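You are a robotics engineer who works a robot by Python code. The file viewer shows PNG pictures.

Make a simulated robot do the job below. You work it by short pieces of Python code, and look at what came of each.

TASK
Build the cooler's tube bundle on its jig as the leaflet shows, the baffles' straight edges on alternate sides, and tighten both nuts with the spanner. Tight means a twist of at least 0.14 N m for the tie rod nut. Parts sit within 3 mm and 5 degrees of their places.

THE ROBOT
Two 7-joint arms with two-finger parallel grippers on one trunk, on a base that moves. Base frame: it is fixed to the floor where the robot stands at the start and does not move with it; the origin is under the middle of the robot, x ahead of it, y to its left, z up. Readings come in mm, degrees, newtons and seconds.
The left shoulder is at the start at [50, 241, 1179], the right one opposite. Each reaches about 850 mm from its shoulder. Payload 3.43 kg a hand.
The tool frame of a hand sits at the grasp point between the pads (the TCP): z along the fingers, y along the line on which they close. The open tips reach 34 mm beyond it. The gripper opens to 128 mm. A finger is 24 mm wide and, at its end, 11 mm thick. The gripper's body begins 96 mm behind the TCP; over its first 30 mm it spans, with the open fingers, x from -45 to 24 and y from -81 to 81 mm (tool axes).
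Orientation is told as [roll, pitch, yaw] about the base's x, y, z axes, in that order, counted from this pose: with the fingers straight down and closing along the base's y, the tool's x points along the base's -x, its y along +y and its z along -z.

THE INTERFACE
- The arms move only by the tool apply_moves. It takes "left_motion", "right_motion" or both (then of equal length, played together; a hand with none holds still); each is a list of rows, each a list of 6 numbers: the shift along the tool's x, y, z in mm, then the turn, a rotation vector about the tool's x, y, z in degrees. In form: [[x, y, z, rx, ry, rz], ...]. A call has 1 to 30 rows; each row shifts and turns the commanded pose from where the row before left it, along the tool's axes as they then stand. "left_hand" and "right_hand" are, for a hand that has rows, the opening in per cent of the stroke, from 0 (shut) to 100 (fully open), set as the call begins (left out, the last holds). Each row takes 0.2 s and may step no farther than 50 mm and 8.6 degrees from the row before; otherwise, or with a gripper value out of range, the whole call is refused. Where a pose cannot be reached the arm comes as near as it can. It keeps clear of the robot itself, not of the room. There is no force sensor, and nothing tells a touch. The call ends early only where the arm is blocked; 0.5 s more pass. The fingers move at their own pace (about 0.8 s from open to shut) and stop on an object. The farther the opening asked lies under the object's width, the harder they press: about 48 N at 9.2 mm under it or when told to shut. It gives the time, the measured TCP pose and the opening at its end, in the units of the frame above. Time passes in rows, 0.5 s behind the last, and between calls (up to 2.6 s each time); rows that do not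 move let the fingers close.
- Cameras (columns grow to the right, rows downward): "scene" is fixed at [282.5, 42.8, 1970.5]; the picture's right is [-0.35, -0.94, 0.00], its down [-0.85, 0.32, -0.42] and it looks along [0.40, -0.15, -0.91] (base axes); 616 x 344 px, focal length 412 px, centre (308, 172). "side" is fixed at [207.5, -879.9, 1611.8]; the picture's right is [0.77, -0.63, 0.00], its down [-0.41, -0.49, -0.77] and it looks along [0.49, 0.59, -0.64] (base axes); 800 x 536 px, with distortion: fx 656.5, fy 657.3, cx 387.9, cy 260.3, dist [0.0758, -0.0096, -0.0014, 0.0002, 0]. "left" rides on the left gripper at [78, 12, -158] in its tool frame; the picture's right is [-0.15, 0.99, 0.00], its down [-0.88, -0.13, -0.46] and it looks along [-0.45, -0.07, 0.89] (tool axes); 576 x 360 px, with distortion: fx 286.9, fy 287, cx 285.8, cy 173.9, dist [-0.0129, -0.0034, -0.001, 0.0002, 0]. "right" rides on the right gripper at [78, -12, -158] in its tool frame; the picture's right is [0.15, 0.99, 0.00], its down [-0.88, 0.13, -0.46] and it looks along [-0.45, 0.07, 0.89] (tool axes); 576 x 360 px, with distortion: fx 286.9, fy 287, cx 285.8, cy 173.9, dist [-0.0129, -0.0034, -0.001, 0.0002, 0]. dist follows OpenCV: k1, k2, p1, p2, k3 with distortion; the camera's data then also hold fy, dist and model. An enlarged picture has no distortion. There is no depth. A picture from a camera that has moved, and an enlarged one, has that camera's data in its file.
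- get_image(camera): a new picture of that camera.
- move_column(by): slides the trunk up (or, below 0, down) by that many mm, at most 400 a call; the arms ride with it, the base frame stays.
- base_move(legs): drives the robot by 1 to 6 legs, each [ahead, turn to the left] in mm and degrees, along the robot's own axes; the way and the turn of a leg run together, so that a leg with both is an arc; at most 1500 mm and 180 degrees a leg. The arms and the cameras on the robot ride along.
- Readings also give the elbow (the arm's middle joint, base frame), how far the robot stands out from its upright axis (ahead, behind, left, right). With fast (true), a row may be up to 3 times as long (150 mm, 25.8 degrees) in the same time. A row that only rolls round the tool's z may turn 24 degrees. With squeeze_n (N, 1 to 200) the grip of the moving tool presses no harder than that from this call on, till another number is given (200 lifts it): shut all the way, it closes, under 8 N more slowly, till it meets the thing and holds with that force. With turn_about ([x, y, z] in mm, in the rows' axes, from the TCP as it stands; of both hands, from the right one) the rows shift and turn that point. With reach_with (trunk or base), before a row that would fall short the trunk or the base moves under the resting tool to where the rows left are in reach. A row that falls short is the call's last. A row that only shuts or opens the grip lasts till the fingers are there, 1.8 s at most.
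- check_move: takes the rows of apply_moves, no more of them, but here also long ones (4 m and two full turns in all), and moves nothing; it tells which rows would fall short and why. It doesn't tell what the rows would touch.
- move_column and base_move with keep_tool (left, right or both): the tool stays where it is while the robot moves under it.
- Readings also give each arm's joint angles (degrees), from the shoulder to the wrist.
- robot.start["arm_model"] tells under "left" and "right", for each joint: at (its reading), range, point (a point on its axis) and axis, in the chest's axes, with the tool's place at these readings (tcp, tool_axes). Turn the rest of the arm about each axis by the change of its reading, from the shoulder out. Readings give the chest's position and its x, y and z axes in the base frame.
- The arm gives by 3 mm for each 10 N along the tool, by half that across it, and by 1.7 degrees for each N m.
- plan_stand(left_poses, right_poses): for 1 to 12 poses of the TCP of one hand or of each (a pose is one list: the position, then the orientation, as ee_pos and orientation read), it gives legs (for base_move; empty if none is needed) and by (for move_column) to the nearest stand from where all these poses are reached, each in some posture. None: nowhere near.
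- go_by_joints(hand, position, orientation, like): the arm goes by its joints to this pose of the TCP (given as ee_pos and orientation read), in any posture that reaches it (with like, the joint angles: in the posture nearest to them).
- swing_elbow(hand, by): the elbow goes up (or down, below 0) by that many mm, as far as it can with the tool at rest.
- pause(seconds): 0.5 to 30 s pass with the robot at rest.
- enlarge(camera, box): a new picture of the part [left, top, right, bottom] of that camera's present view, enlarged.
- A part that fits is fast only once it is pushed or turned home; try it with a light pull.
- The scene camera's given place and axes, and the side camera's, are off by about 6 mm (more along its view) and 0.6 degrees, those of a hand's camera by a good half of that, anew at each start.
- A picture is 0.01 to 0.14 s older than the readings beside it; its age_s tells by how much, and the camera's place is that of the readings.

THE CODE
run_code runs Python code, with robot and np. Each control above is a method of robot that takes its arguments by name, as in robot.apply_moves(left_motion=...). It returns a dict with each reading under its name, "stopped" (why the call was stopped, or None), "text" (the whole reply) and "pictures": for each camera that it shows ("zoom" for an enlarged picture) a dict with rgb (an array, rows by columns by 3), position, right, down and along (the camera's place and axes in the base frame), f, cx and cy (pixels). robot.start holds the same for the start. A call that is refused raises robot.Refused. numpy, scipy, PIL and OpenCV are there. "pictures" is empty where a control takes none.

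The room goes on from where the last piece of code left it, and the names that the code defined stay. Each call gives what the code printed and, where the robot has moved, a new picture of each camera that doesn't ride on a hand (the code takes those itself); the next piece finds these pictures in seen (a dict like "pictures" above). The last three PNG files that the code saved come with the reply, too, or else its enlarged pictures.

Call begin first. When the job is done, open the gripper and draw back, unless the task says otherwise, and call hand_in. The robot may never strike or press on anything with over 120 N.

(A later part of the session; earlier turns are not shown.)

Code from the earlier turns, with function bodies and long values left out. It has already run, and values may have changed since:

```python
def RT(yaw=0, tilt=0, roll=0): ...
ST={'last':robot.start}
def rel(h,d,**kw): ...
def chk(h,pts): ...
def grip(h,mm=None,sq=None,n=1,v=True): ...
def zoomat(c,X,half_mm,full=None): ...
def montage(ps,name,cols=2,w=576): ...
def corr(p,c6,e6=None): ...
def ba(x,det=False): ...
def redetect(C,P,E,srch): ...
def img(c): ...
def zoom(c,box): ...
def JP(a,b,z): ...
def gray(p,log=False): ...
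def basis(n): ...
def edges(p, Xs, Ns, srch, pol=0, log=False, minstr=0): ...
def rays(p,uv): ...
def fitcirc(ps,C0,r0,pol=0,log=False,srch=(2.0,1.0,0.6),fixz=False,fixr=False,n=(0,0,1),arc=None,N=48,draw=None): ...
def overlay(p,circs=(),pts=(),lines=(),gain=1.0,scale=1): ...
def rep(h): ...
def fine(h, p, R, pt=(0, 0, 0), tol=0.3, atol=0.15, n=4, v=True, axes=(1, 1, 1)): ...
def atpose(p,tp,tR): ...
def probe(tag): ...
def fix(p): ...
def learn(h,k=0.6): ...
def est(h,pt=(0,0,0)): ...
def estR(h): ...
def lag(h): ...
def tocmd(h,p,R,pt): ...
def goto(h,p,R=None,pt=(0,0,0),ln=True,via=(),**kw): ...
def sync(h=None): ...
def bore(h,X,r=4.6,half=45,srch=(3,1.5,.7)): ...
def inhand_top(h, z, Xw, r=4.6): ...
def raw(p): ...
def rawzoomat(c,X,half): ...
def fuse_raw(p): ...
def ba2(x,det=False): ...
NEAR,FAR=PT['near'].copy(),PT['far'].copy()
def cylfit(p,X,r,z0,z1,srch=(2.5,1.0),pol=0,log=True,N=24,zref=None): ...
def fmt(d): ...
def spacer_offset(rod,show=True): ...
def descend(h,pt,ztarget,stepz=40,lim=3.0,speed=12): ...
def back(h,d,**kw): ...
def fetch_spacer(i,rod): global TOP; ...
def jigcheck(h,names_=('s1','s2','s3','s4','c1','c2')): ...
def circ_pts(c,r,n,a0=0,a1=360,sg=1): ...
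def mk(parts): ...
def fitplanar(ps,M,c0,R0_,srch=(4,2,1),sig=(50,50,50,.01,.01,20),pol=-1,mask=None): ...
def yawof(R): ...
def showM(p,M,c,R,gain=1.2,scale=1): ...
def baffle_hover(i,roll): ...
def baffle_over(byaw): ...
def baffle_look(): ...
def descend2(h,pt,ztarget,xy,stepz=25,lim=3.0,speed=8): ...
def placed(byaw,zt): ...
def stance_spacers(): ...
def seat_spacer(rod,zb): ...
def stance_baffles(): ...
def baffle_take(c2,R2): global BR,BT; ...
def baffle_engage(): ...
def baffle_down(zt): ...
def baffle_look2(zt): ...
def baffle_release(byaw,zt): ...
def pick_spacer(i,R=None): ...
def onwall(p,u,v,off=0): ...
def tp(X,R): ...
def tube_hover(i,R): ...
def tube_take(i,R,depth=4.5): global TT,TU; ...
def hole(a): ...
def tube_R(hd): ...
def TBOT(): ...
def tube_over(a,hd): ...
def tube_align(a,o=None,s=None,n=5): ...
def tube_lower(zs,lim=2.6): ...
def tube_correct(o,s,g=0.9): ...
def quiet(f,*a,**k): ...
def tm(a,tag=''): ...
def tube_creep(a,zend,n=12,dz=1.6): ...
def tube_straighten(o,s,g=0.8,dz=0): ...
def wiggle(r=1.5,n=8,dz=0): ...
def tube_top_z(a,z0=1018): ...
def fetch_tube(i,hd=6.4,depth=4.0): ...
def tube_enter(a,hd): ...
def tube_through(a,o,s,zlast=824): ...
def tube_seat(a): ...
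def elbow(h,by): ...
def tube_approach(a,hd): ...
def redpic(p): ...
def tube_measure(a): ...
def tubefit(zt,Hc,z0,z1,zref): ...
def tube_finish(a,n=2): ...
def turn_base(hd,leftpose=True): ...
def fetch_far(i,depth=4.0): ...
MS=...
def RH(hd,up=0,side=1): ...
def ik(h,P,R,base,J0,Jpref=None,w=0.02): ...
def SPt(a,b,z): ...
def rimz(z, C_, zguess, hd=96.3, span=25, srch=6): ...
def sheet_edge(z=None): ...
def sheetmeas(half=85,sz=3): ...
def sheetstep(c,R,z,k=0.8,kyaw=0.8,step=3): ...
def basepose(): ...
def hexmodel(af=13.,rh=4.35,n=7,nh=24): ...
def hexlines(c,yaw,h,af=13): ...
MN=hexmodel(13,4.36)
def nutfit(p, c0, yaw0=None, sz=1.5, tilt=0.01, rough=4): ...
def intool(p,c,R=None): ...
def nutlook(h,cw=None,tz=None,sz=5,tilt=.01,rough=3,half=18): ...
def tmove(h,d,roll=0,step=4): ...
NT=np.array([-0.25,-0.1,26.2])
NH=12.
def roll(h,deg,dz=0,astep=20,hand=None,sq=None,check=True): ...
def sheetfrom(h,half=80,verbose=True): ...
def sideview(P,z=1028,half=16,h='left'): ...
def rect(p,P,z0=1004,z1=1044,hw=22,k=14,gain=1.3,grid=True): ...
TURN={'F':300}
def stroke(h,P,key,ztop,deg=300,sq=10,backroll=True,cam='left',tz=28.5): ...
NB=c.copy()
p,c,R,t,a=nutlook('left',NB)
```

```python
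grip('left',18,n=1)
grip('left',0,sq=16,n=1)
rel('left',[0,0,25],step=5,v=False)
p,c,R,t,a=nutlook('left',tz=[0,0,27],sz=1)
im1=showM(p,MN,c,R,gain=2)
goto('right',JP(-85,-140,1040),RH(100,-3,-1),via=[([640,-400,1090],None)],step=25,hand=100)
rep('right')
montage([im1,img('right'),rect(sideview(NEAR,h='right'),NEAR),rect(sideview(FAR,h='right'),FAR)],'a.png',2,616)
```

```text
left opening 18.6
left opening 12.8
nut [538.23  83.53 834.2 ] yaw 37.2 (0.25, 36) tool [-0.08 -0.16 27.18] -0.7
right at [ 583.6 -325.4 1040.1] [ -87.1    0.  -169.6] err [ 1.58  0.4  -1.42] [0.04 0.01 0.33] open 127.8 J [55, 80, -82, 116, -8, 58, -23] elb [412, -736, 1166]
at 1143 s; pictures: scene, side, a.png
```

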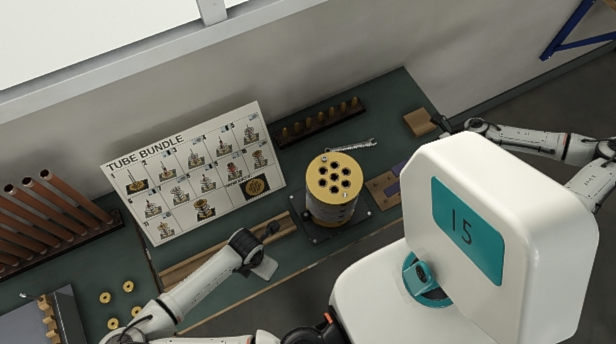

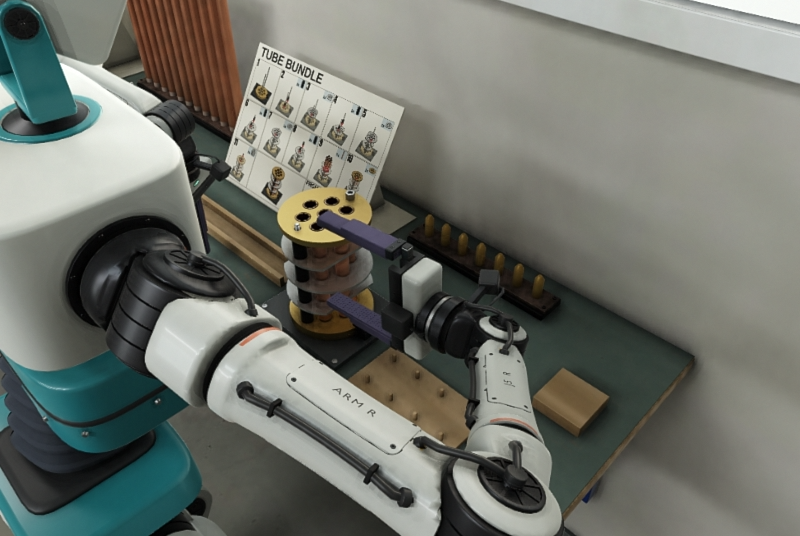

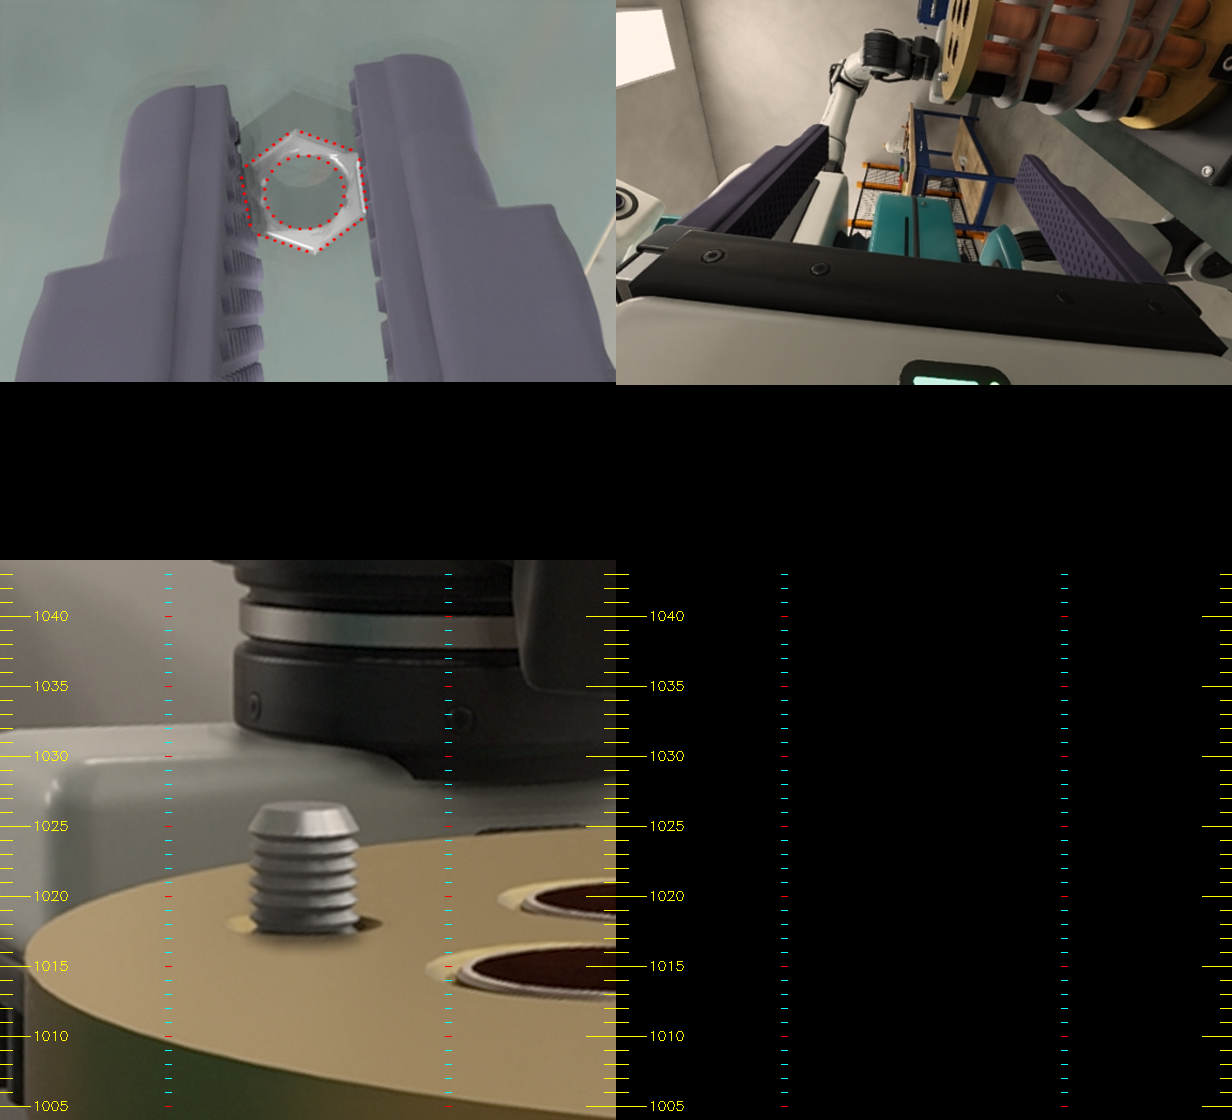

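```python
NTR=NT.copy(); NT=np.array([-0.1,-0.15,27.1])
goto('right',JP(-85,-145,1015),RH(100,-3,-1),step=15)
goto('left',[NEAR[0],NEAR[1],1050],RT(126,0,0),pt=NT+[0,0,NH],via=[([545,70,1040],None),([580,-90,1070],None)],step=25)
rep('left')
j7=ST['left_joint angles'][6]
roll('left',-160-j7,astep=20); learn('left'); rep('left')
p,c,R,o=sheetfrom('left'); d=o['N']-(NT+[0,0,NH]); print(d)
montage([showM(p,MS,c,R),rect(sideview(NEAR,z=1035,half=24,h='right'),NEAR,z0=1014,z1=1064)],'a.png',2,700)
```

```text
left at [ 597.5 -183.8 1088.7] [ -0.1  -0.1 126.2] err [ 0.42 -0.08  0.48] [0.06 0.12 0.18] open 12.8 J [114, 13, -91, 105, -67, 89, 33] elb [561, 114, 1324]
left at [ 598.9 -185.7 1087.6] [  0.2   0.1 -41.4] err [ 1.82 -1.98 -0.62] [ 0.14  0.08 -0.02] open 12.8 J [165, -14, -142, 104, 2, 55, 173] elb [386, -41, 1482]
sheet [ 651.58 -177.92 1016.9 ] 6.55 (0.11, 161) F [-71.35  80.21  62.56] N [ 1.23 -0.17 62.31]
[ 1.33 -0.02 23.21]
at 1152 s; pictures: scene, side, a.png
```

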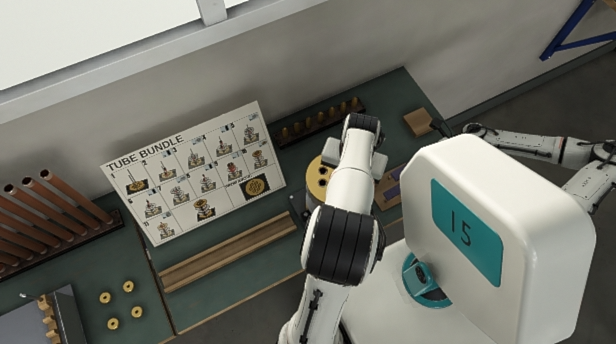

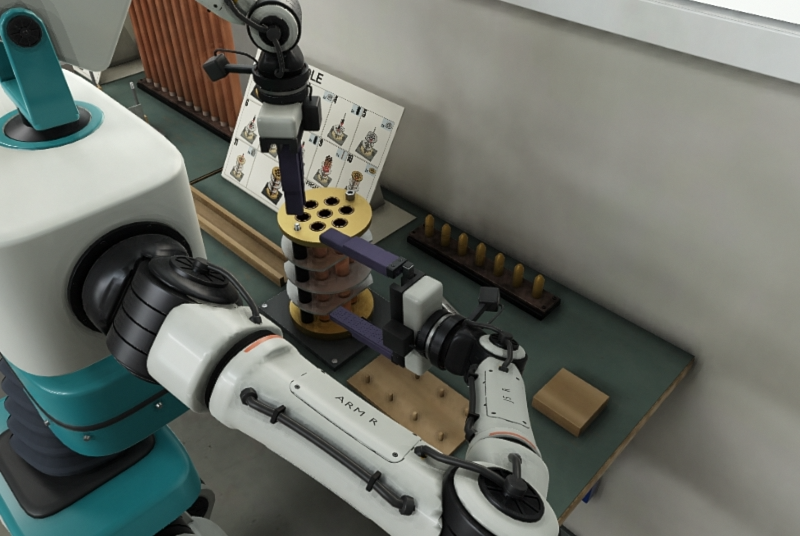

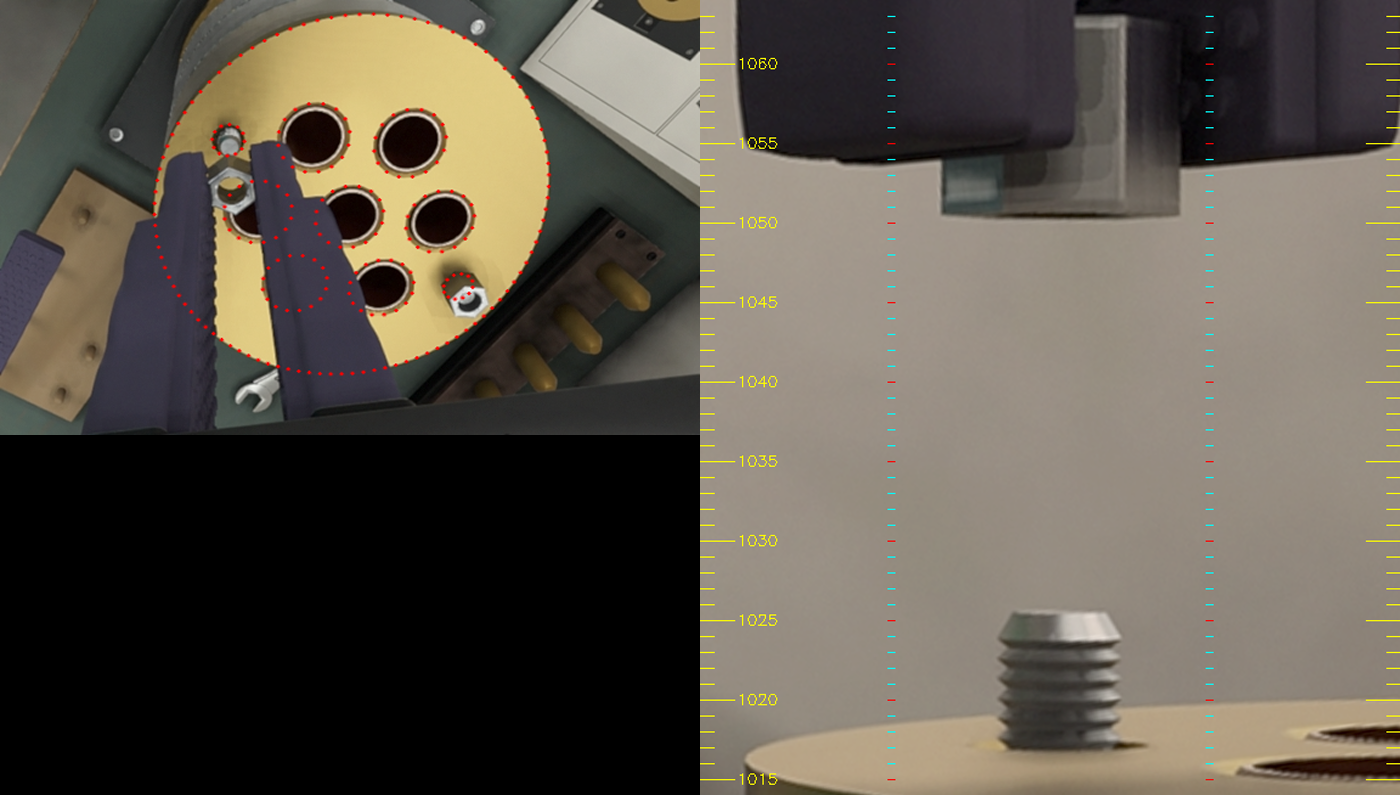

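```python
rel('left',[0,0,10],v=False)
roll('left',80,astep=10); rep('left')
elbow('left',1330-ST['left_elbow'][2]); rep('left')
j7=ST['left_joint angles'][6]
roll('left',j7-155,astep=12); learn('left'); rep('left')
```

```text
left at [ 597.1 -184.7 1097.8] [   0.1    0.  -121.5] err [ 0.02 -0.98 -0.42] [-0.13  0.05 -0.12] open 12.8 J [147, 4, -123, 104, -33, 63, 122] elb [463, 55, 1455]
elbow [559.6, 112.7, 1324.0] None (array([-1.41, -0.14, -0.86]), array([-0.21, -0.12, -0.01]))
left at [ 597.4 -184.9 1097.5] [   0.2   -0.1 -121.4] err [ 0.32 -1.18 -0.72] [-0.27  0.02 -0.02] open 12.8 J [114, 13, -90, 104, -66, 90, 145] elb [560, 113, 1324]
left at [ 598.3 -185.5 1099. ] [   0.3    0.  -111.4] err [ 1.22 -1.78  0.78] [-0.19 -0.14 -0.02] open 12.8 J [116, 13, -91, 104, -65, 89, 154] elb [558, 113, 1330]
at 1157 s; pictures: scene, side
```

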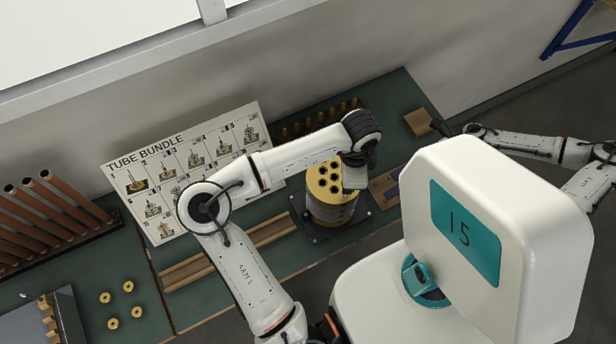

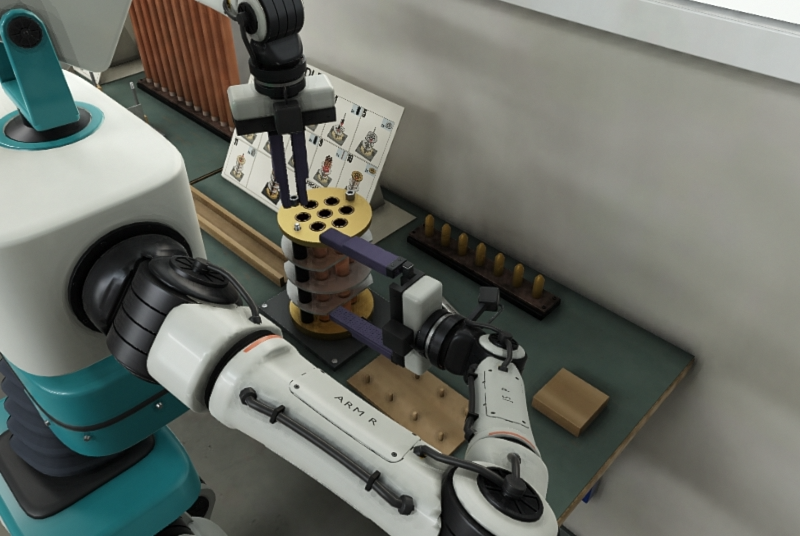

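```python
for gap,k,st in ((12,.9,6),(5,.7,3),(2,.6,1.5)):
    p,c,R,o=sheetfrom('left'); d=o['N']-(NT+[0,0,NH]); print(d)
    tmove('left',[d[0]*k,d[1]*k,d[2]-gap],step=st)
p,c,R,o=sheetfrom('left'); d=o['N']-(NT+[0,0,NH]); print(d,lag('left'))
montage([zoomat('left',[NEAR[0],NEAR[1],1030],18),rect(sideview(NEAR,h='right',half=20),NEAR)],'a.png',2,700)
```

```text
sheet [ 652.06 -179.05 1017.8 ] 6.61 (0.16, 166) F [50.92 95.74 72.92] N [ 0.06  0.12 72.52]
[ 0.16  0.27 33.42]
sheet [ 651.21 -177.83 1017.54] 6.39 (0.14, 149) F [50.77 95.78 50.6 ] N [ 0.02  0.11 50.43]
[ 0.12  0.26 11.33]
sheet [ 651.42 -178.5  1017.78] 6.49 (0.19, 141) F [50.48 96.51 44.28] N [-0.37  0.89 43.98]
[-0.27  1.04  4.88]
sheet [ 650.79 -178.16 1017.22] 6.44 (0.18, 143) F [50.52 96.03 42.19] N [-0.34  0.42 41.83]
[-0.24  0.57  2.73] (array([-2.01,  1.68,  0.02]), array([-0.03,  0.03, -0.2 ]))
at 1162 s; pictures: scene, side, a.png
```

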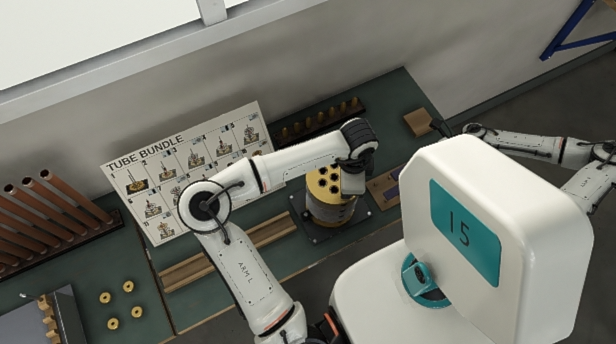

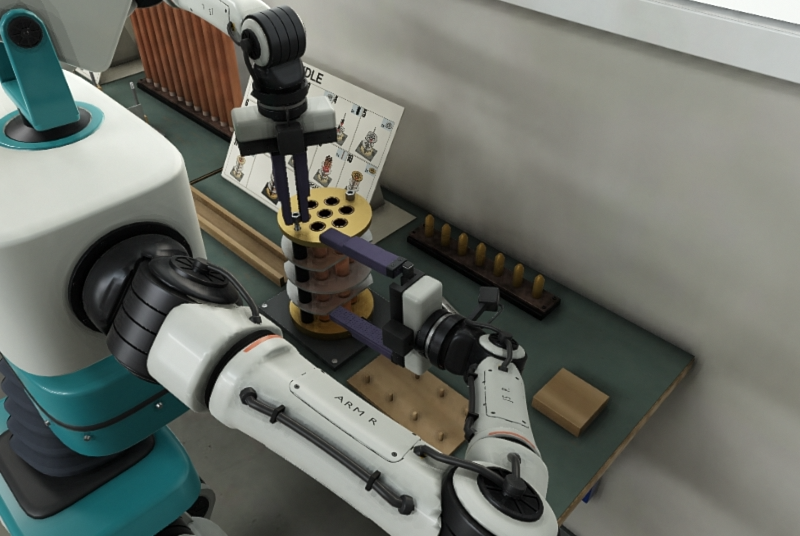

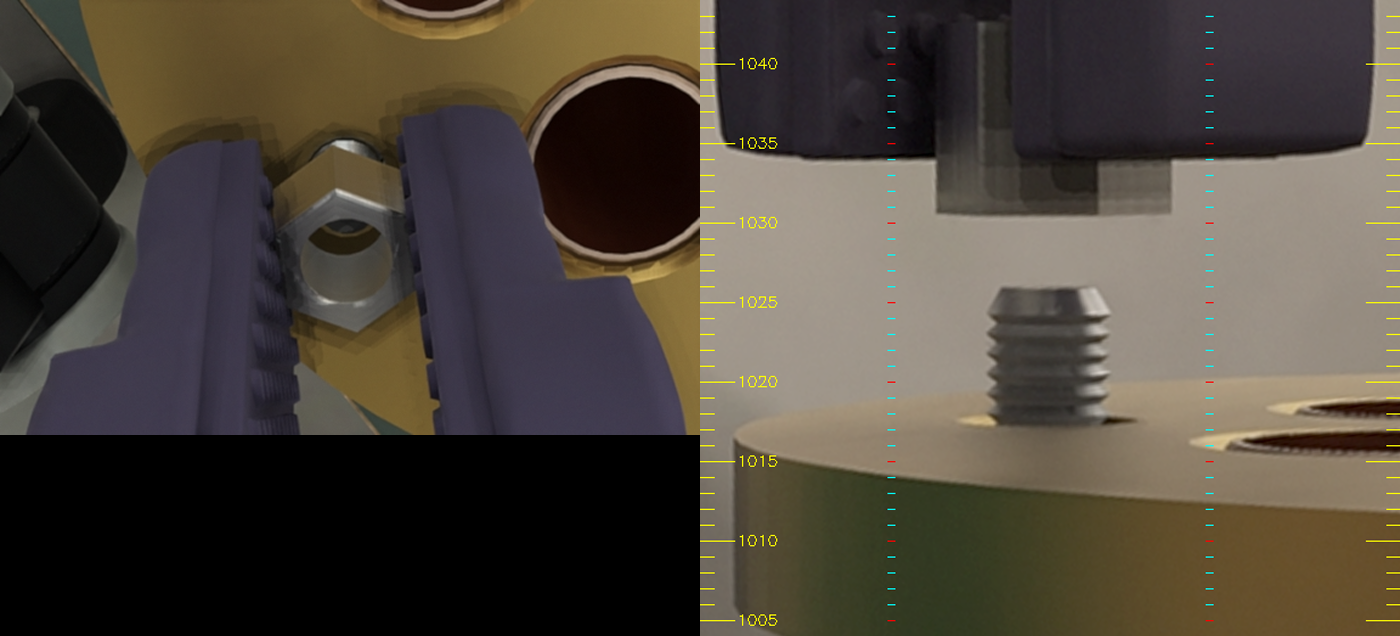

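```python
NT=np.array([0.62,-0.04,25.4])
d=o['N']-(NT+[0,0,NH])
tmove('left',[d[0]*.7,d[1]*.7,d[2]-1.5],step=1.5)
p,c,R,o=sheetfrom('left'); d=o['N']-(NT+[0,0,NH]); print(d,lag('left'))
z1=sideview(NEAR,h='right',half=20)
if np.linalg.norm(d[:2])<0.8:
    tmove('left',[d[0]*.5,d[1]*.5,d[2]+3],step=1)
    p,c,R,o=sheetfrom('left'); d=o['N']-(NT+[0,0,NH]); print(d,lag('left'))
z2=sideview(NEAR,h='right',half=20)
montage([rect(z1,NEAR),rect(z2,NEAR),zoomat('left',[NEAR[0],NEAR[1],1030],18)],'a.png',3,616)
```

```text
sheet [ 652.29 -178.   1017.6 ] 6.41 (0.18, 142) F [51.4  95.41 38.03] N [ 0.57 -0.21 37.68]
[-0.05 -0.17  0.28] (array([-0.35,  1.5 , -0.88]), array([-0.01, -0.02, -0.2 ]))
sheet [ 651.63 -178.06 1017.93] 6.41 (0.15, 137) F [51.51 95.37 35.58] N [ 0.69 -0.27 35.37]
[ 0.07 -0.23 -2.03] (array([-0.85,  1.31,  0.45]), array([-0.03,  0.08, -0.2 ]))
at 1164 s; pictures: scene, side, a.png
```

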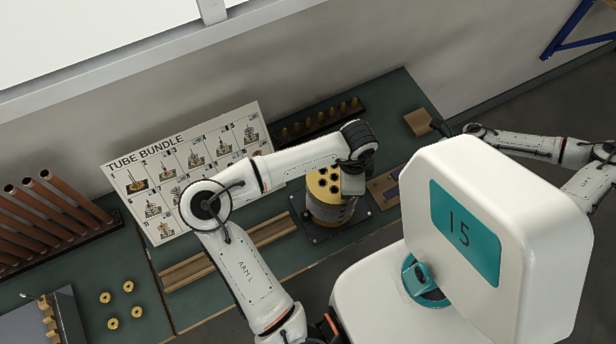

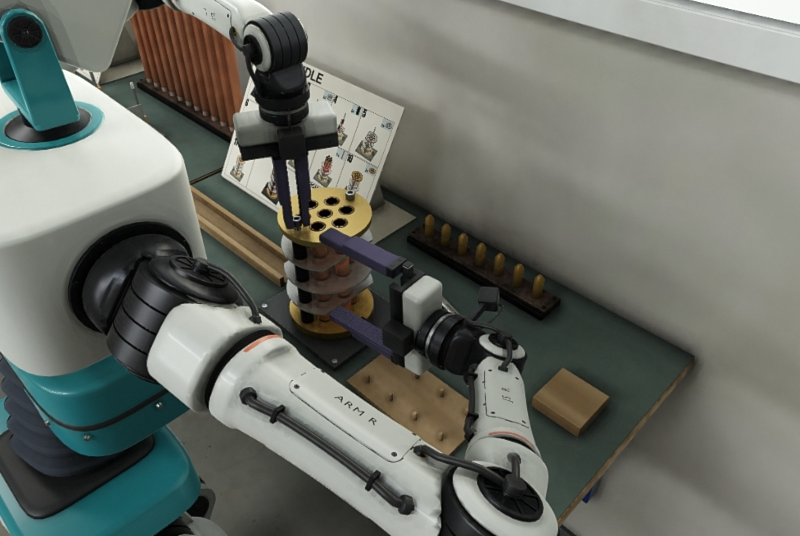

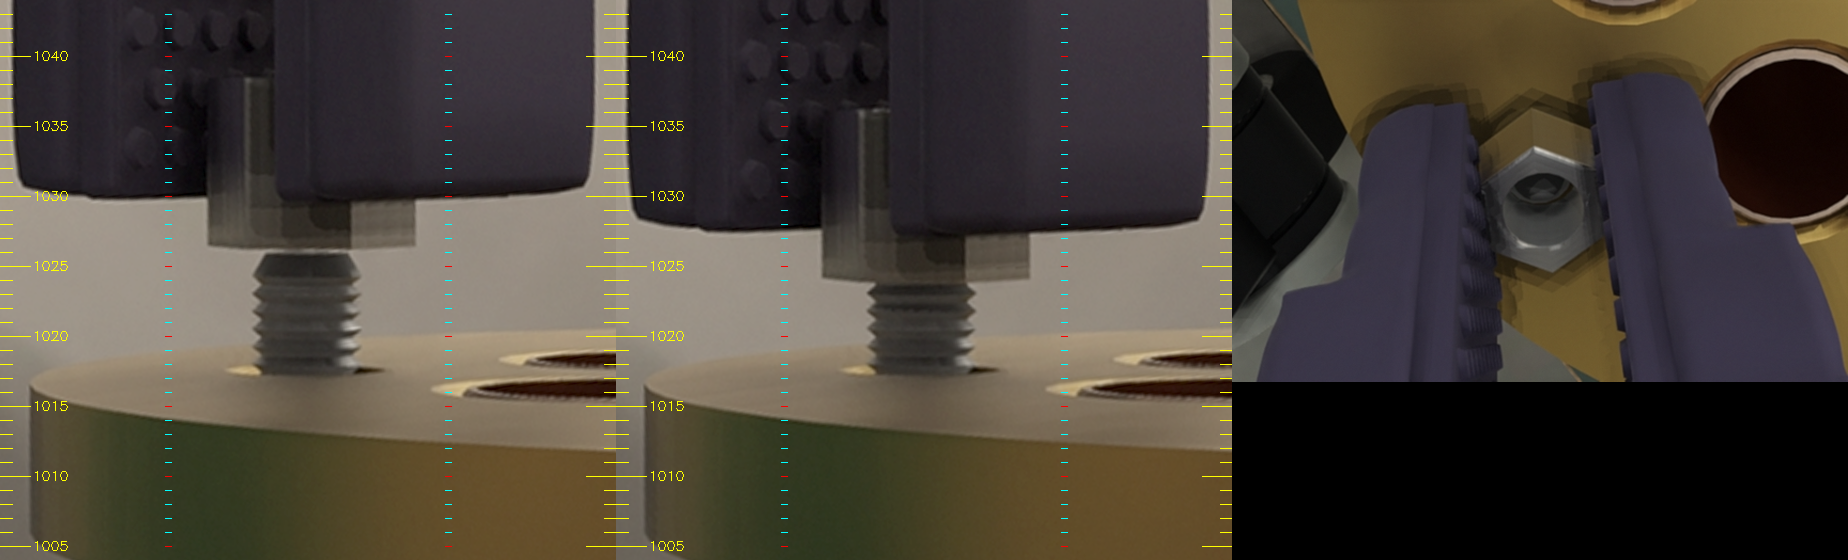

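```python
tmove('left',[0,0,2.6],step=.9)
p,c,R,o=sheetfrom('left'); d=o['N']-(NT+[0,0,NH]); print(d,lag('left'))
z3=sideview(NEAR,h='right',half=20); zs=[z3]
if d[2]<-3.2:
    for dg in (120,180):
        roll('left',dg,dz=1.25*dg/360,astep=12)
        print(ST['left_joint angles'],ST['left_opening'],lag('left'))
        zs.append(sideview(NEAR,h='right',half=20))
    TURN['N']=300
montage([rect(z,NEAR) for z in zs],'a.png',3,616)
```

```text
sheet [ 650.74 -178.12 1017.42] 6.43 (0.15, 134) F [51.55 95.73 33.63] N [ 0.7   0.11 33.61]
[ 0.08  0.15 -3.79] (array([-2.05,  1.39,  0.75]), array([-0.07,  0.15, -0.2 ]))
[101.9, 12.8, -83.7, 106.4, -76.1, 95.6, 39.1] 12.8 (array([-1.25,  2.87,  0.78]), array([0.42, 0.4 , 0.27]))
[97.2, 12.1, -79.2, 106.7, -79.8, 99.9, -140.3] 12.8 (array([-0.04,  0.78,  0.46]), array([ 0.29,  0.02, -0.37]))
at 1172 s; pictures: scene, side, a.png
```

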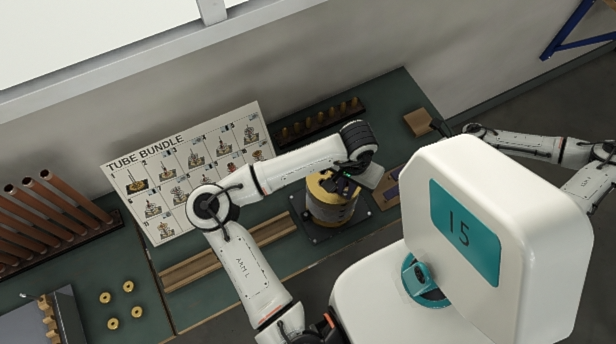

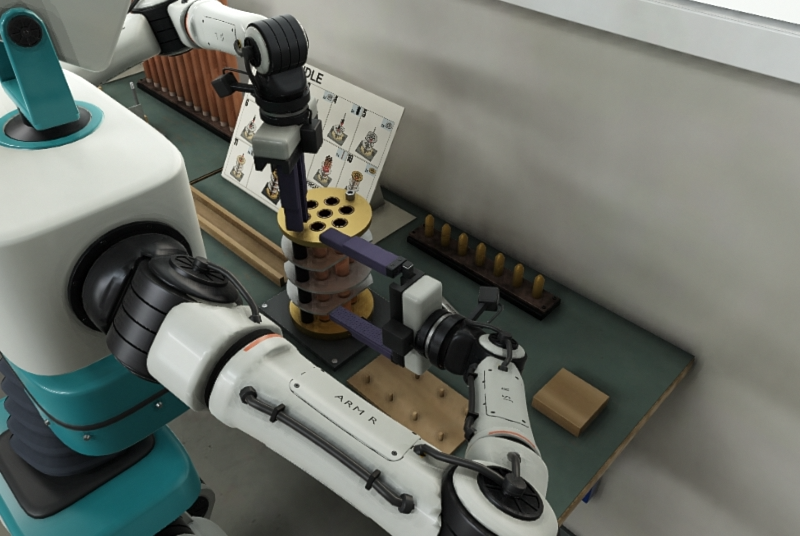

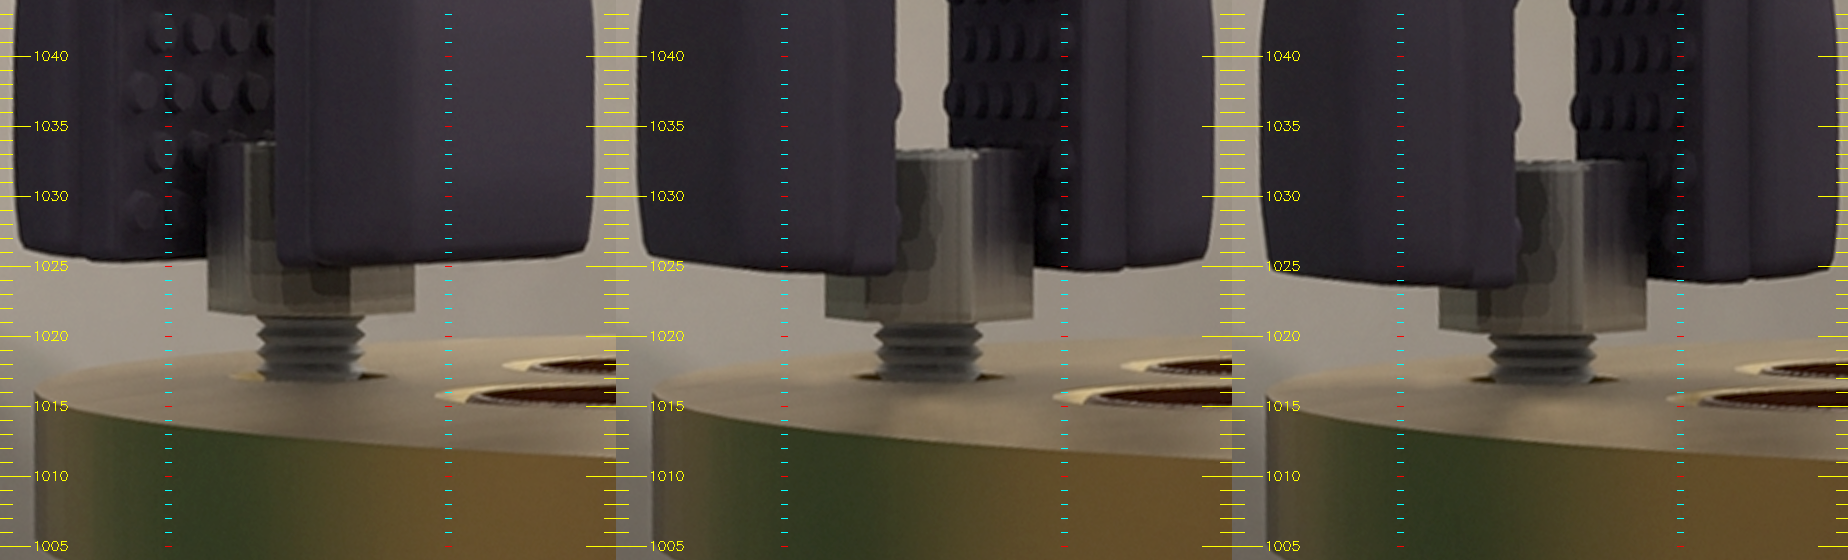

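```python
tmove('left',[0,0,-2.5],step=1); print(lag('left'))
za=sideview(NEAR,h='right',half=20)
tmove('left',[0,0,1.0],step=1)
grip('left',26,n=1)
zb=sideview(NEAR,h='right',half=20)
roll('left',-300,astep=20); rep('left')
p,c,R,t,a=nutlook('left',[NEAR[0],NEAR[1],1032.5],sz=.7,rough=2.4)
montage([rect(za,NEAR),rect(zb,NEAR),showM(p,MN,c,R)],'a.png',3,616)
```

```text
(array([ 0.06,  0.75, -2.01]), array([ 0.36,  0.11, -0.34]))
left opening 25.3
left at [ 599.  -185.3 1059.5] [   0.1    0.1 -111.1] err [ 0.85 -0.57  0.26] [-0.02  0.01  0.28] open 25.3 J [125, 11, -107, 107, -58, 73, 150] elb [537, 98, 1372]
nut [ 597.55 -183.92 1032.62] yaw 38.7 (0.09, 61) tool [ 1.11 -1.14 27.25] 0.2
at 1178 s; pictures: scene, side, a.png
```

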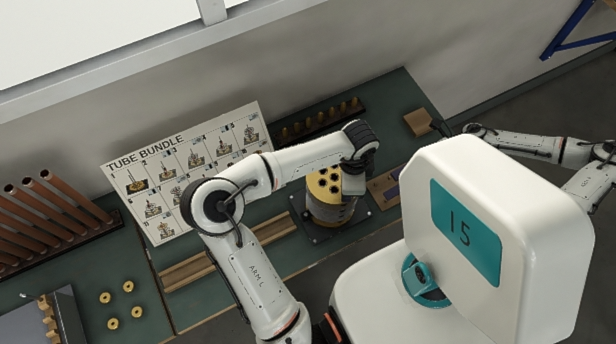

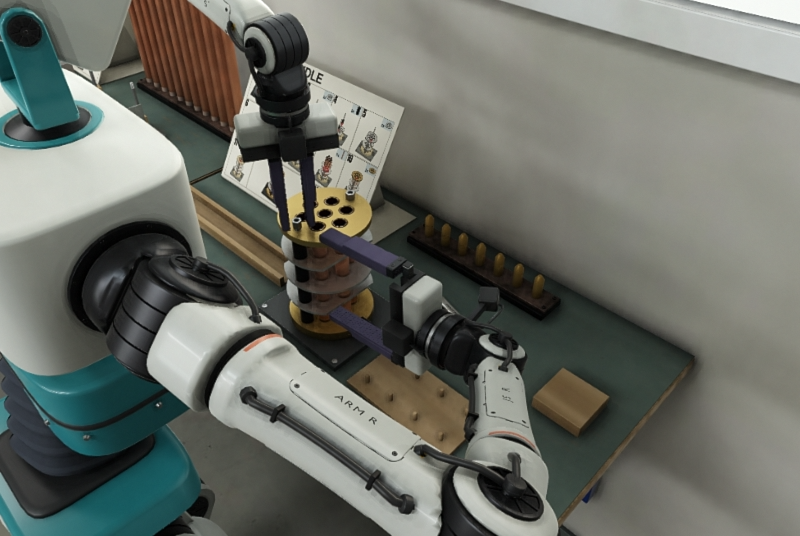

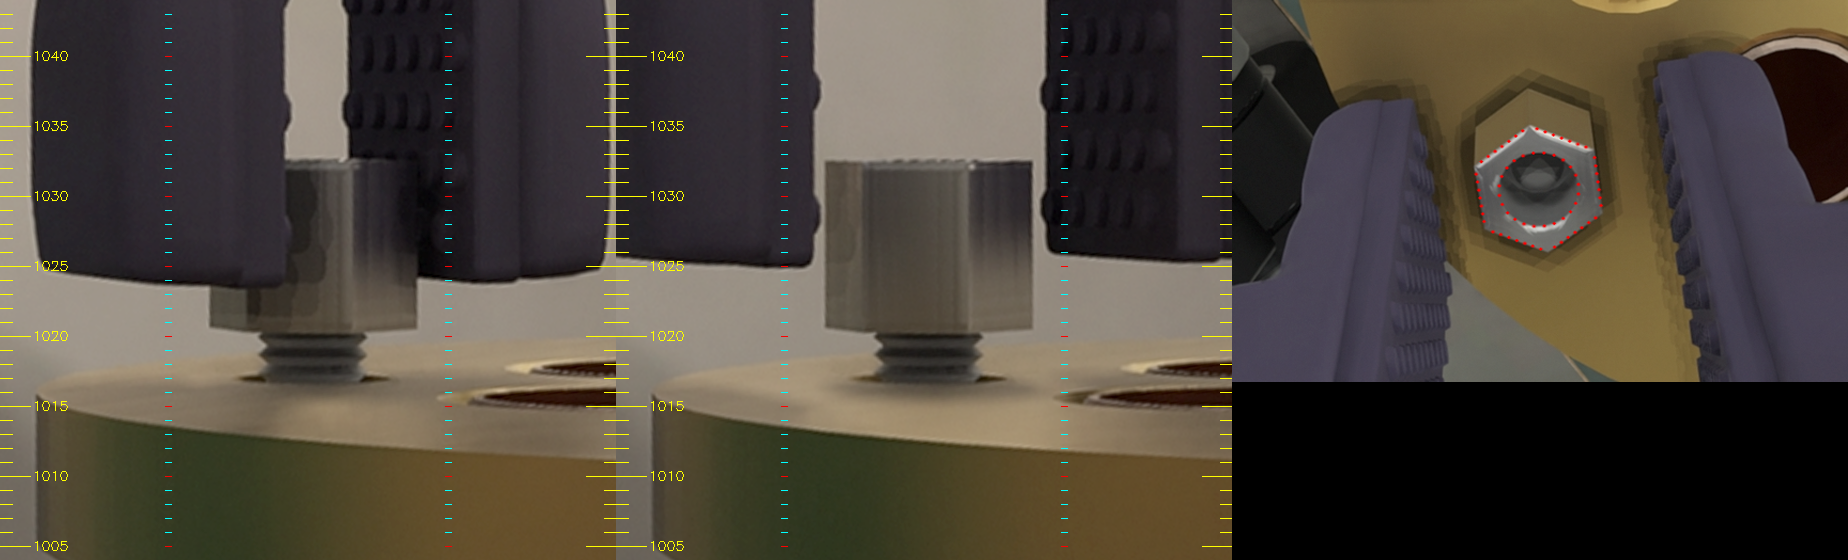

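```python
NT=np.array([0.,0.,26.])
def stroke(h,P,key,ztop,deg=300,sq=10,backroll=300,cam='left',tz=28.0,half=20):
    for i in range(3):
        p,c,R,t,a=nutlook(h,[P[0],P[1],ztop],sz=.7,rough=2.4)
        if np.linalg.norm(t[:2]-NT[:2])<0.7 and abs(t[2]-tz)<1.0: break
        tmove(h,[(t[0]-NT[0])*.7,(t[1]-NT[1])*.7,(t[2]-tz)*.7],step=2)
    grip(h,0,sq=sq,n=1)
    roll(h,deg,dz=1.1*deg/360,astep=15); TURN[key]+=deg
    print('  turned',TURN[key],ST[h+'_opening'],ST[h+'_joint angles'],lag(h))
    grip(h,26,n=1,v=False)
    z=sideview(P,h=cam,half=half)
    if backroll: roll(h,-backroll,astep=20)
    return z
roll('left',60,astep=15)
zs=[]
for i in range(3):
    zs.append(stroke('left',NEAR,'N',1032.6-i*.83,deg=240,backroll=240,cam='right'))
rep('left')
montage([rect(z,NEAR) for z in zs],'a.png',3,616)
```

```text
nut [ 596.73 -182.89 1032.74] yaw 38.0 (0.1, 65) tool [-0.7  -1.79 28.38] 0.1
nut [ 596.83 -183.74 1032.76] yaw 37.8 (0.1, 63) tool [ 0.31 -0.97 27.42] 0.5
nut [ 596.92 -183.9  1032.75] yaw 38.3 (0.1, 63) tool [ 0.3  -0.85 27.34] 0.1
left opening 12.7
  turned 540 12.7 [96.5, 12.7, -78.6, 106.9, -79.8, 100.1, -140.6] (array([-0.51, -0.33,  2.16]), array([-0.17,  0.47, -0.36]))
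nut [ 597.51 -183.31 1031.89] yaw 38.8 (0.07, 66) tool [-0.62  0.83 29.2 ] -0.3
nut [ 598.27 -183.81 1031.9 ] yaw 38.8 (0.08, 66) tool [-0.26  0.4  28.56] -0.3
left opening 12.8
  turned 780 12.8 [96.5, 12.5, -78.5, 107.0, -80.2, 100.1, -140.1] (array([0.35, 0.22, 2.33]), array([-0.13,  0.11, -0.16]))
nut [ 597.37 -183.7  1031.06] yaw 39.3 (0.07, 65) tool [ 0.31  0.27 29.24] -0.6
nut [ 597.25 -183.69 1031.06] yaw 38.7 (0.08, 64) tool [ 0.41  0.21 29.45] -0.2
nut [ 597.65 -184.   1031.01] yaw 38.8 (0.05, 66) tool [-0.29 -0.27 27.05] -0.3
left opening 12.4
  turned 1020 12.4 [96.2, 12.6, -79.0, 107.3, -80.6, 99.8, -140.4] (array([-0.45,  0.16,  2.27]), array([-0.01, -0.02, -0.53]))
left at [ 597.9 -183.9 1058.5] [  -0.1    0.2 -171.2] err [-0.02 -0.77  3.58] [ 0.05 -0.04  0.18] open 25.7 J [116, 13, -98, 107, -66, 81, 94] elb [556, 110, 1333]
at 1209 s; pictures: scene, side, a.png
```

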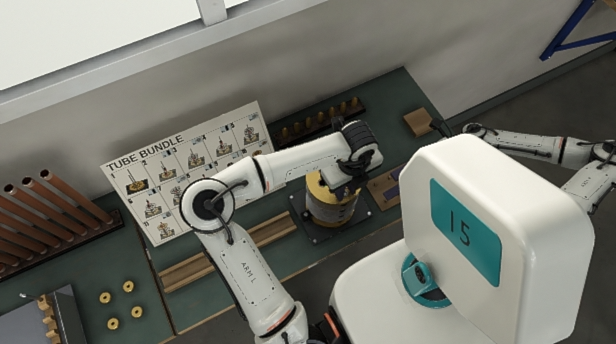

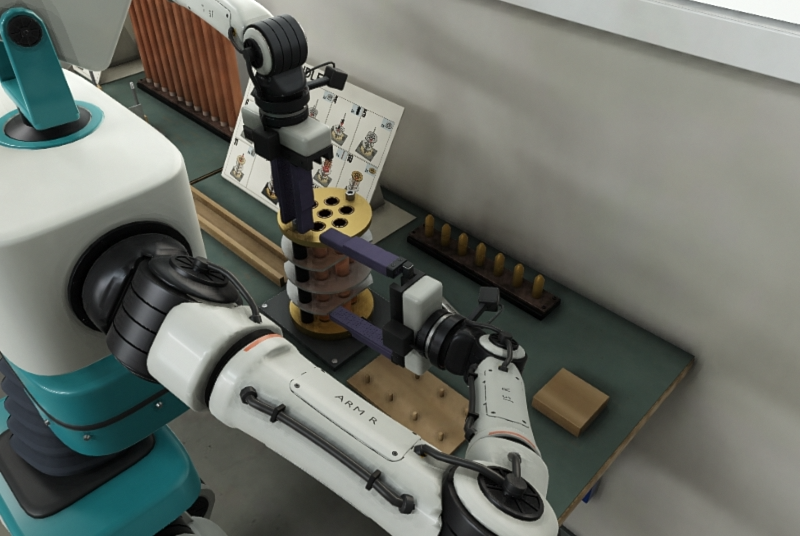

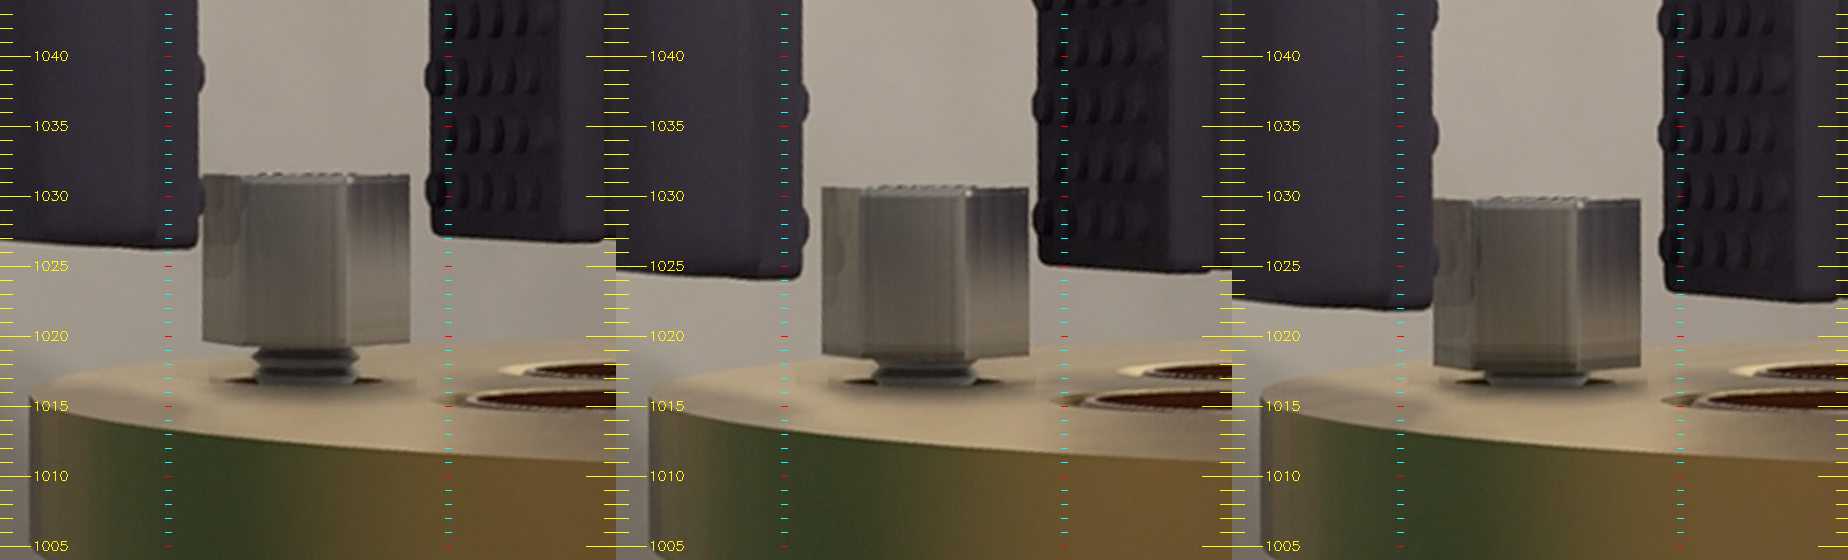

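```python
z=stroke('left',NEAR,'N',1030.1,deg=225,sq=8,backroll=0,cam='right')
rel('left',[0,0,40],step=10,v=False)
z2=sideview(NEAR,h='right',half=20)
p,c,R,t,a=nutlook('left',[NEAR[0],NEAR[1],1029.2],sz=1); PN=p
roll('left',-130); rep('left')
montage([rect(z2,NEAR,z0=1012,z1=1032,hw=12,k=30),showM(p,MN,c,R)],'a.png',2,720)
```

```text
nut [ 596.47 -183.54 1030.27] yaw 37.9 (0.1, 66) tool [-1.27 -0.45 27.85] 0.9
nut [ 596.36 -183.24 1030.29] yaw 39.3 (0.1, 66) tool [-0.2   0.13 28.04] -0.7
left opening 12.6
  turned 1245 12.7 [96.7, 12.8, -79.6, 107.4, -80.3, 99.0, -125.2] (array([0.28, 0.14, 3.62]), array([-0.2 ,  0.12, -0.2 ]))
nut [ 599.53 -184.04 1028.97] yaw 53.2 (0.18, 60) tool [-0.51  0.08 68.96] 0.2
left at [ 596.5 -184.9 1097.3] [ 0.  -0.3 93.6] err [-0.49 -1.95  2.96] [ 0.22  0.16 -0.02] open 25.5 J [117, 13, -93, 104, -63, 87, -1] elb [553, 112, 1340]
at 1219 s; pictures: scene, side, a.png
```

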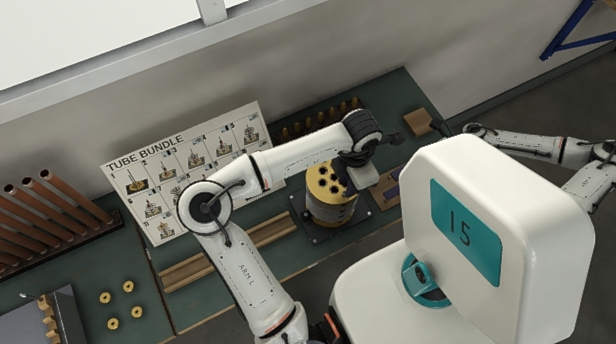

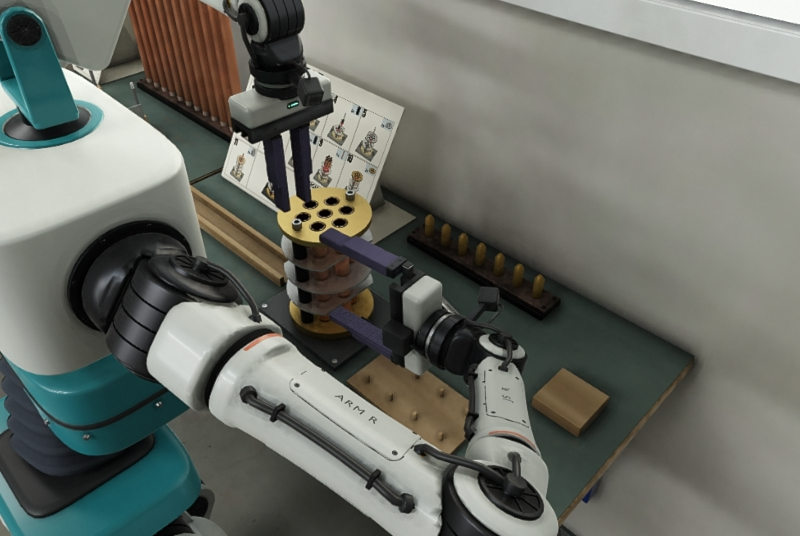

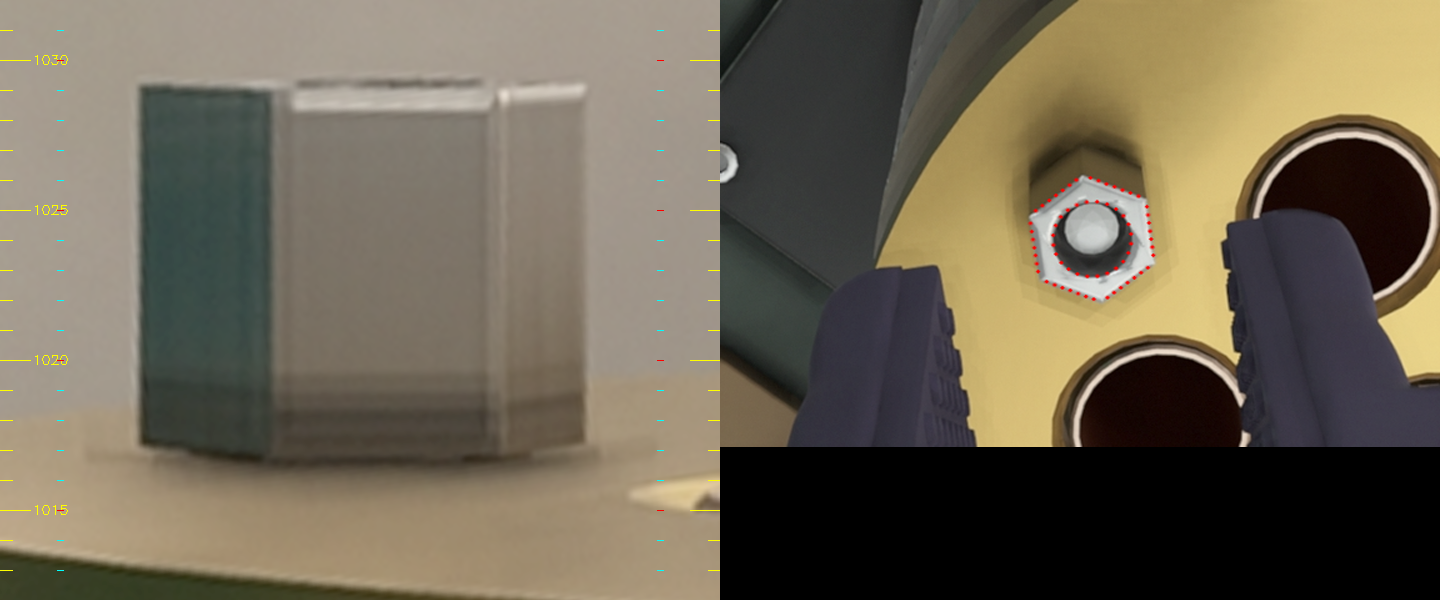

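```python
goto('left',[580,20,1120],RT(105,0,0),step=25); grip('left',128,sq=200,v=False)
goto('left',[620,-20,975],RT(-75,90,180),via=[([590,50,1080],RT(-75,60,180))],step=25)
rep('left')
goto('right',[790,-330,900],RT(186,0,0),via=[([640,-400,1060],None if False else estR('right')),([700,-400,1060],RT(186,0,0)),([790,-330,1000],RT(186,0,0))],step=25)
rep('right')
f=img('right'); S1=zoomat('right',[816,-317,804],70); S1r=zoomat('right',[826,-242,804],18); S1o=zoomat('right',[806,-390,804],22)
montage([f,S1,S1r,S1o],'a.png',2,750)
```

```text
code148:4: UserWarning: Gimbal lock detected. Setting third angle to zero since it is not possible to uniquely determine all angles.
  rep('left')
left at [621.  -21.  977.6] [-105.1   90.     0. ] err [ 0.74 -0.77  5.3 ] [-0.07 -0.05  0.02] open 127.5 J [72, 73, -114, 108, 18, 50, -141] elb [361, 336, 1162]
right at [ 790.6 -328.8  902. ] [   0.    -0.1 -173.9] err [ 1.55  1.03 -0.16] [-0.03  0.04  0.05] open 127.8 J [84, 32, -91, 82, -95, 85, 50] elb [607, -564, 1165]
at 1237 s; pictures: scene, side, a.png
```

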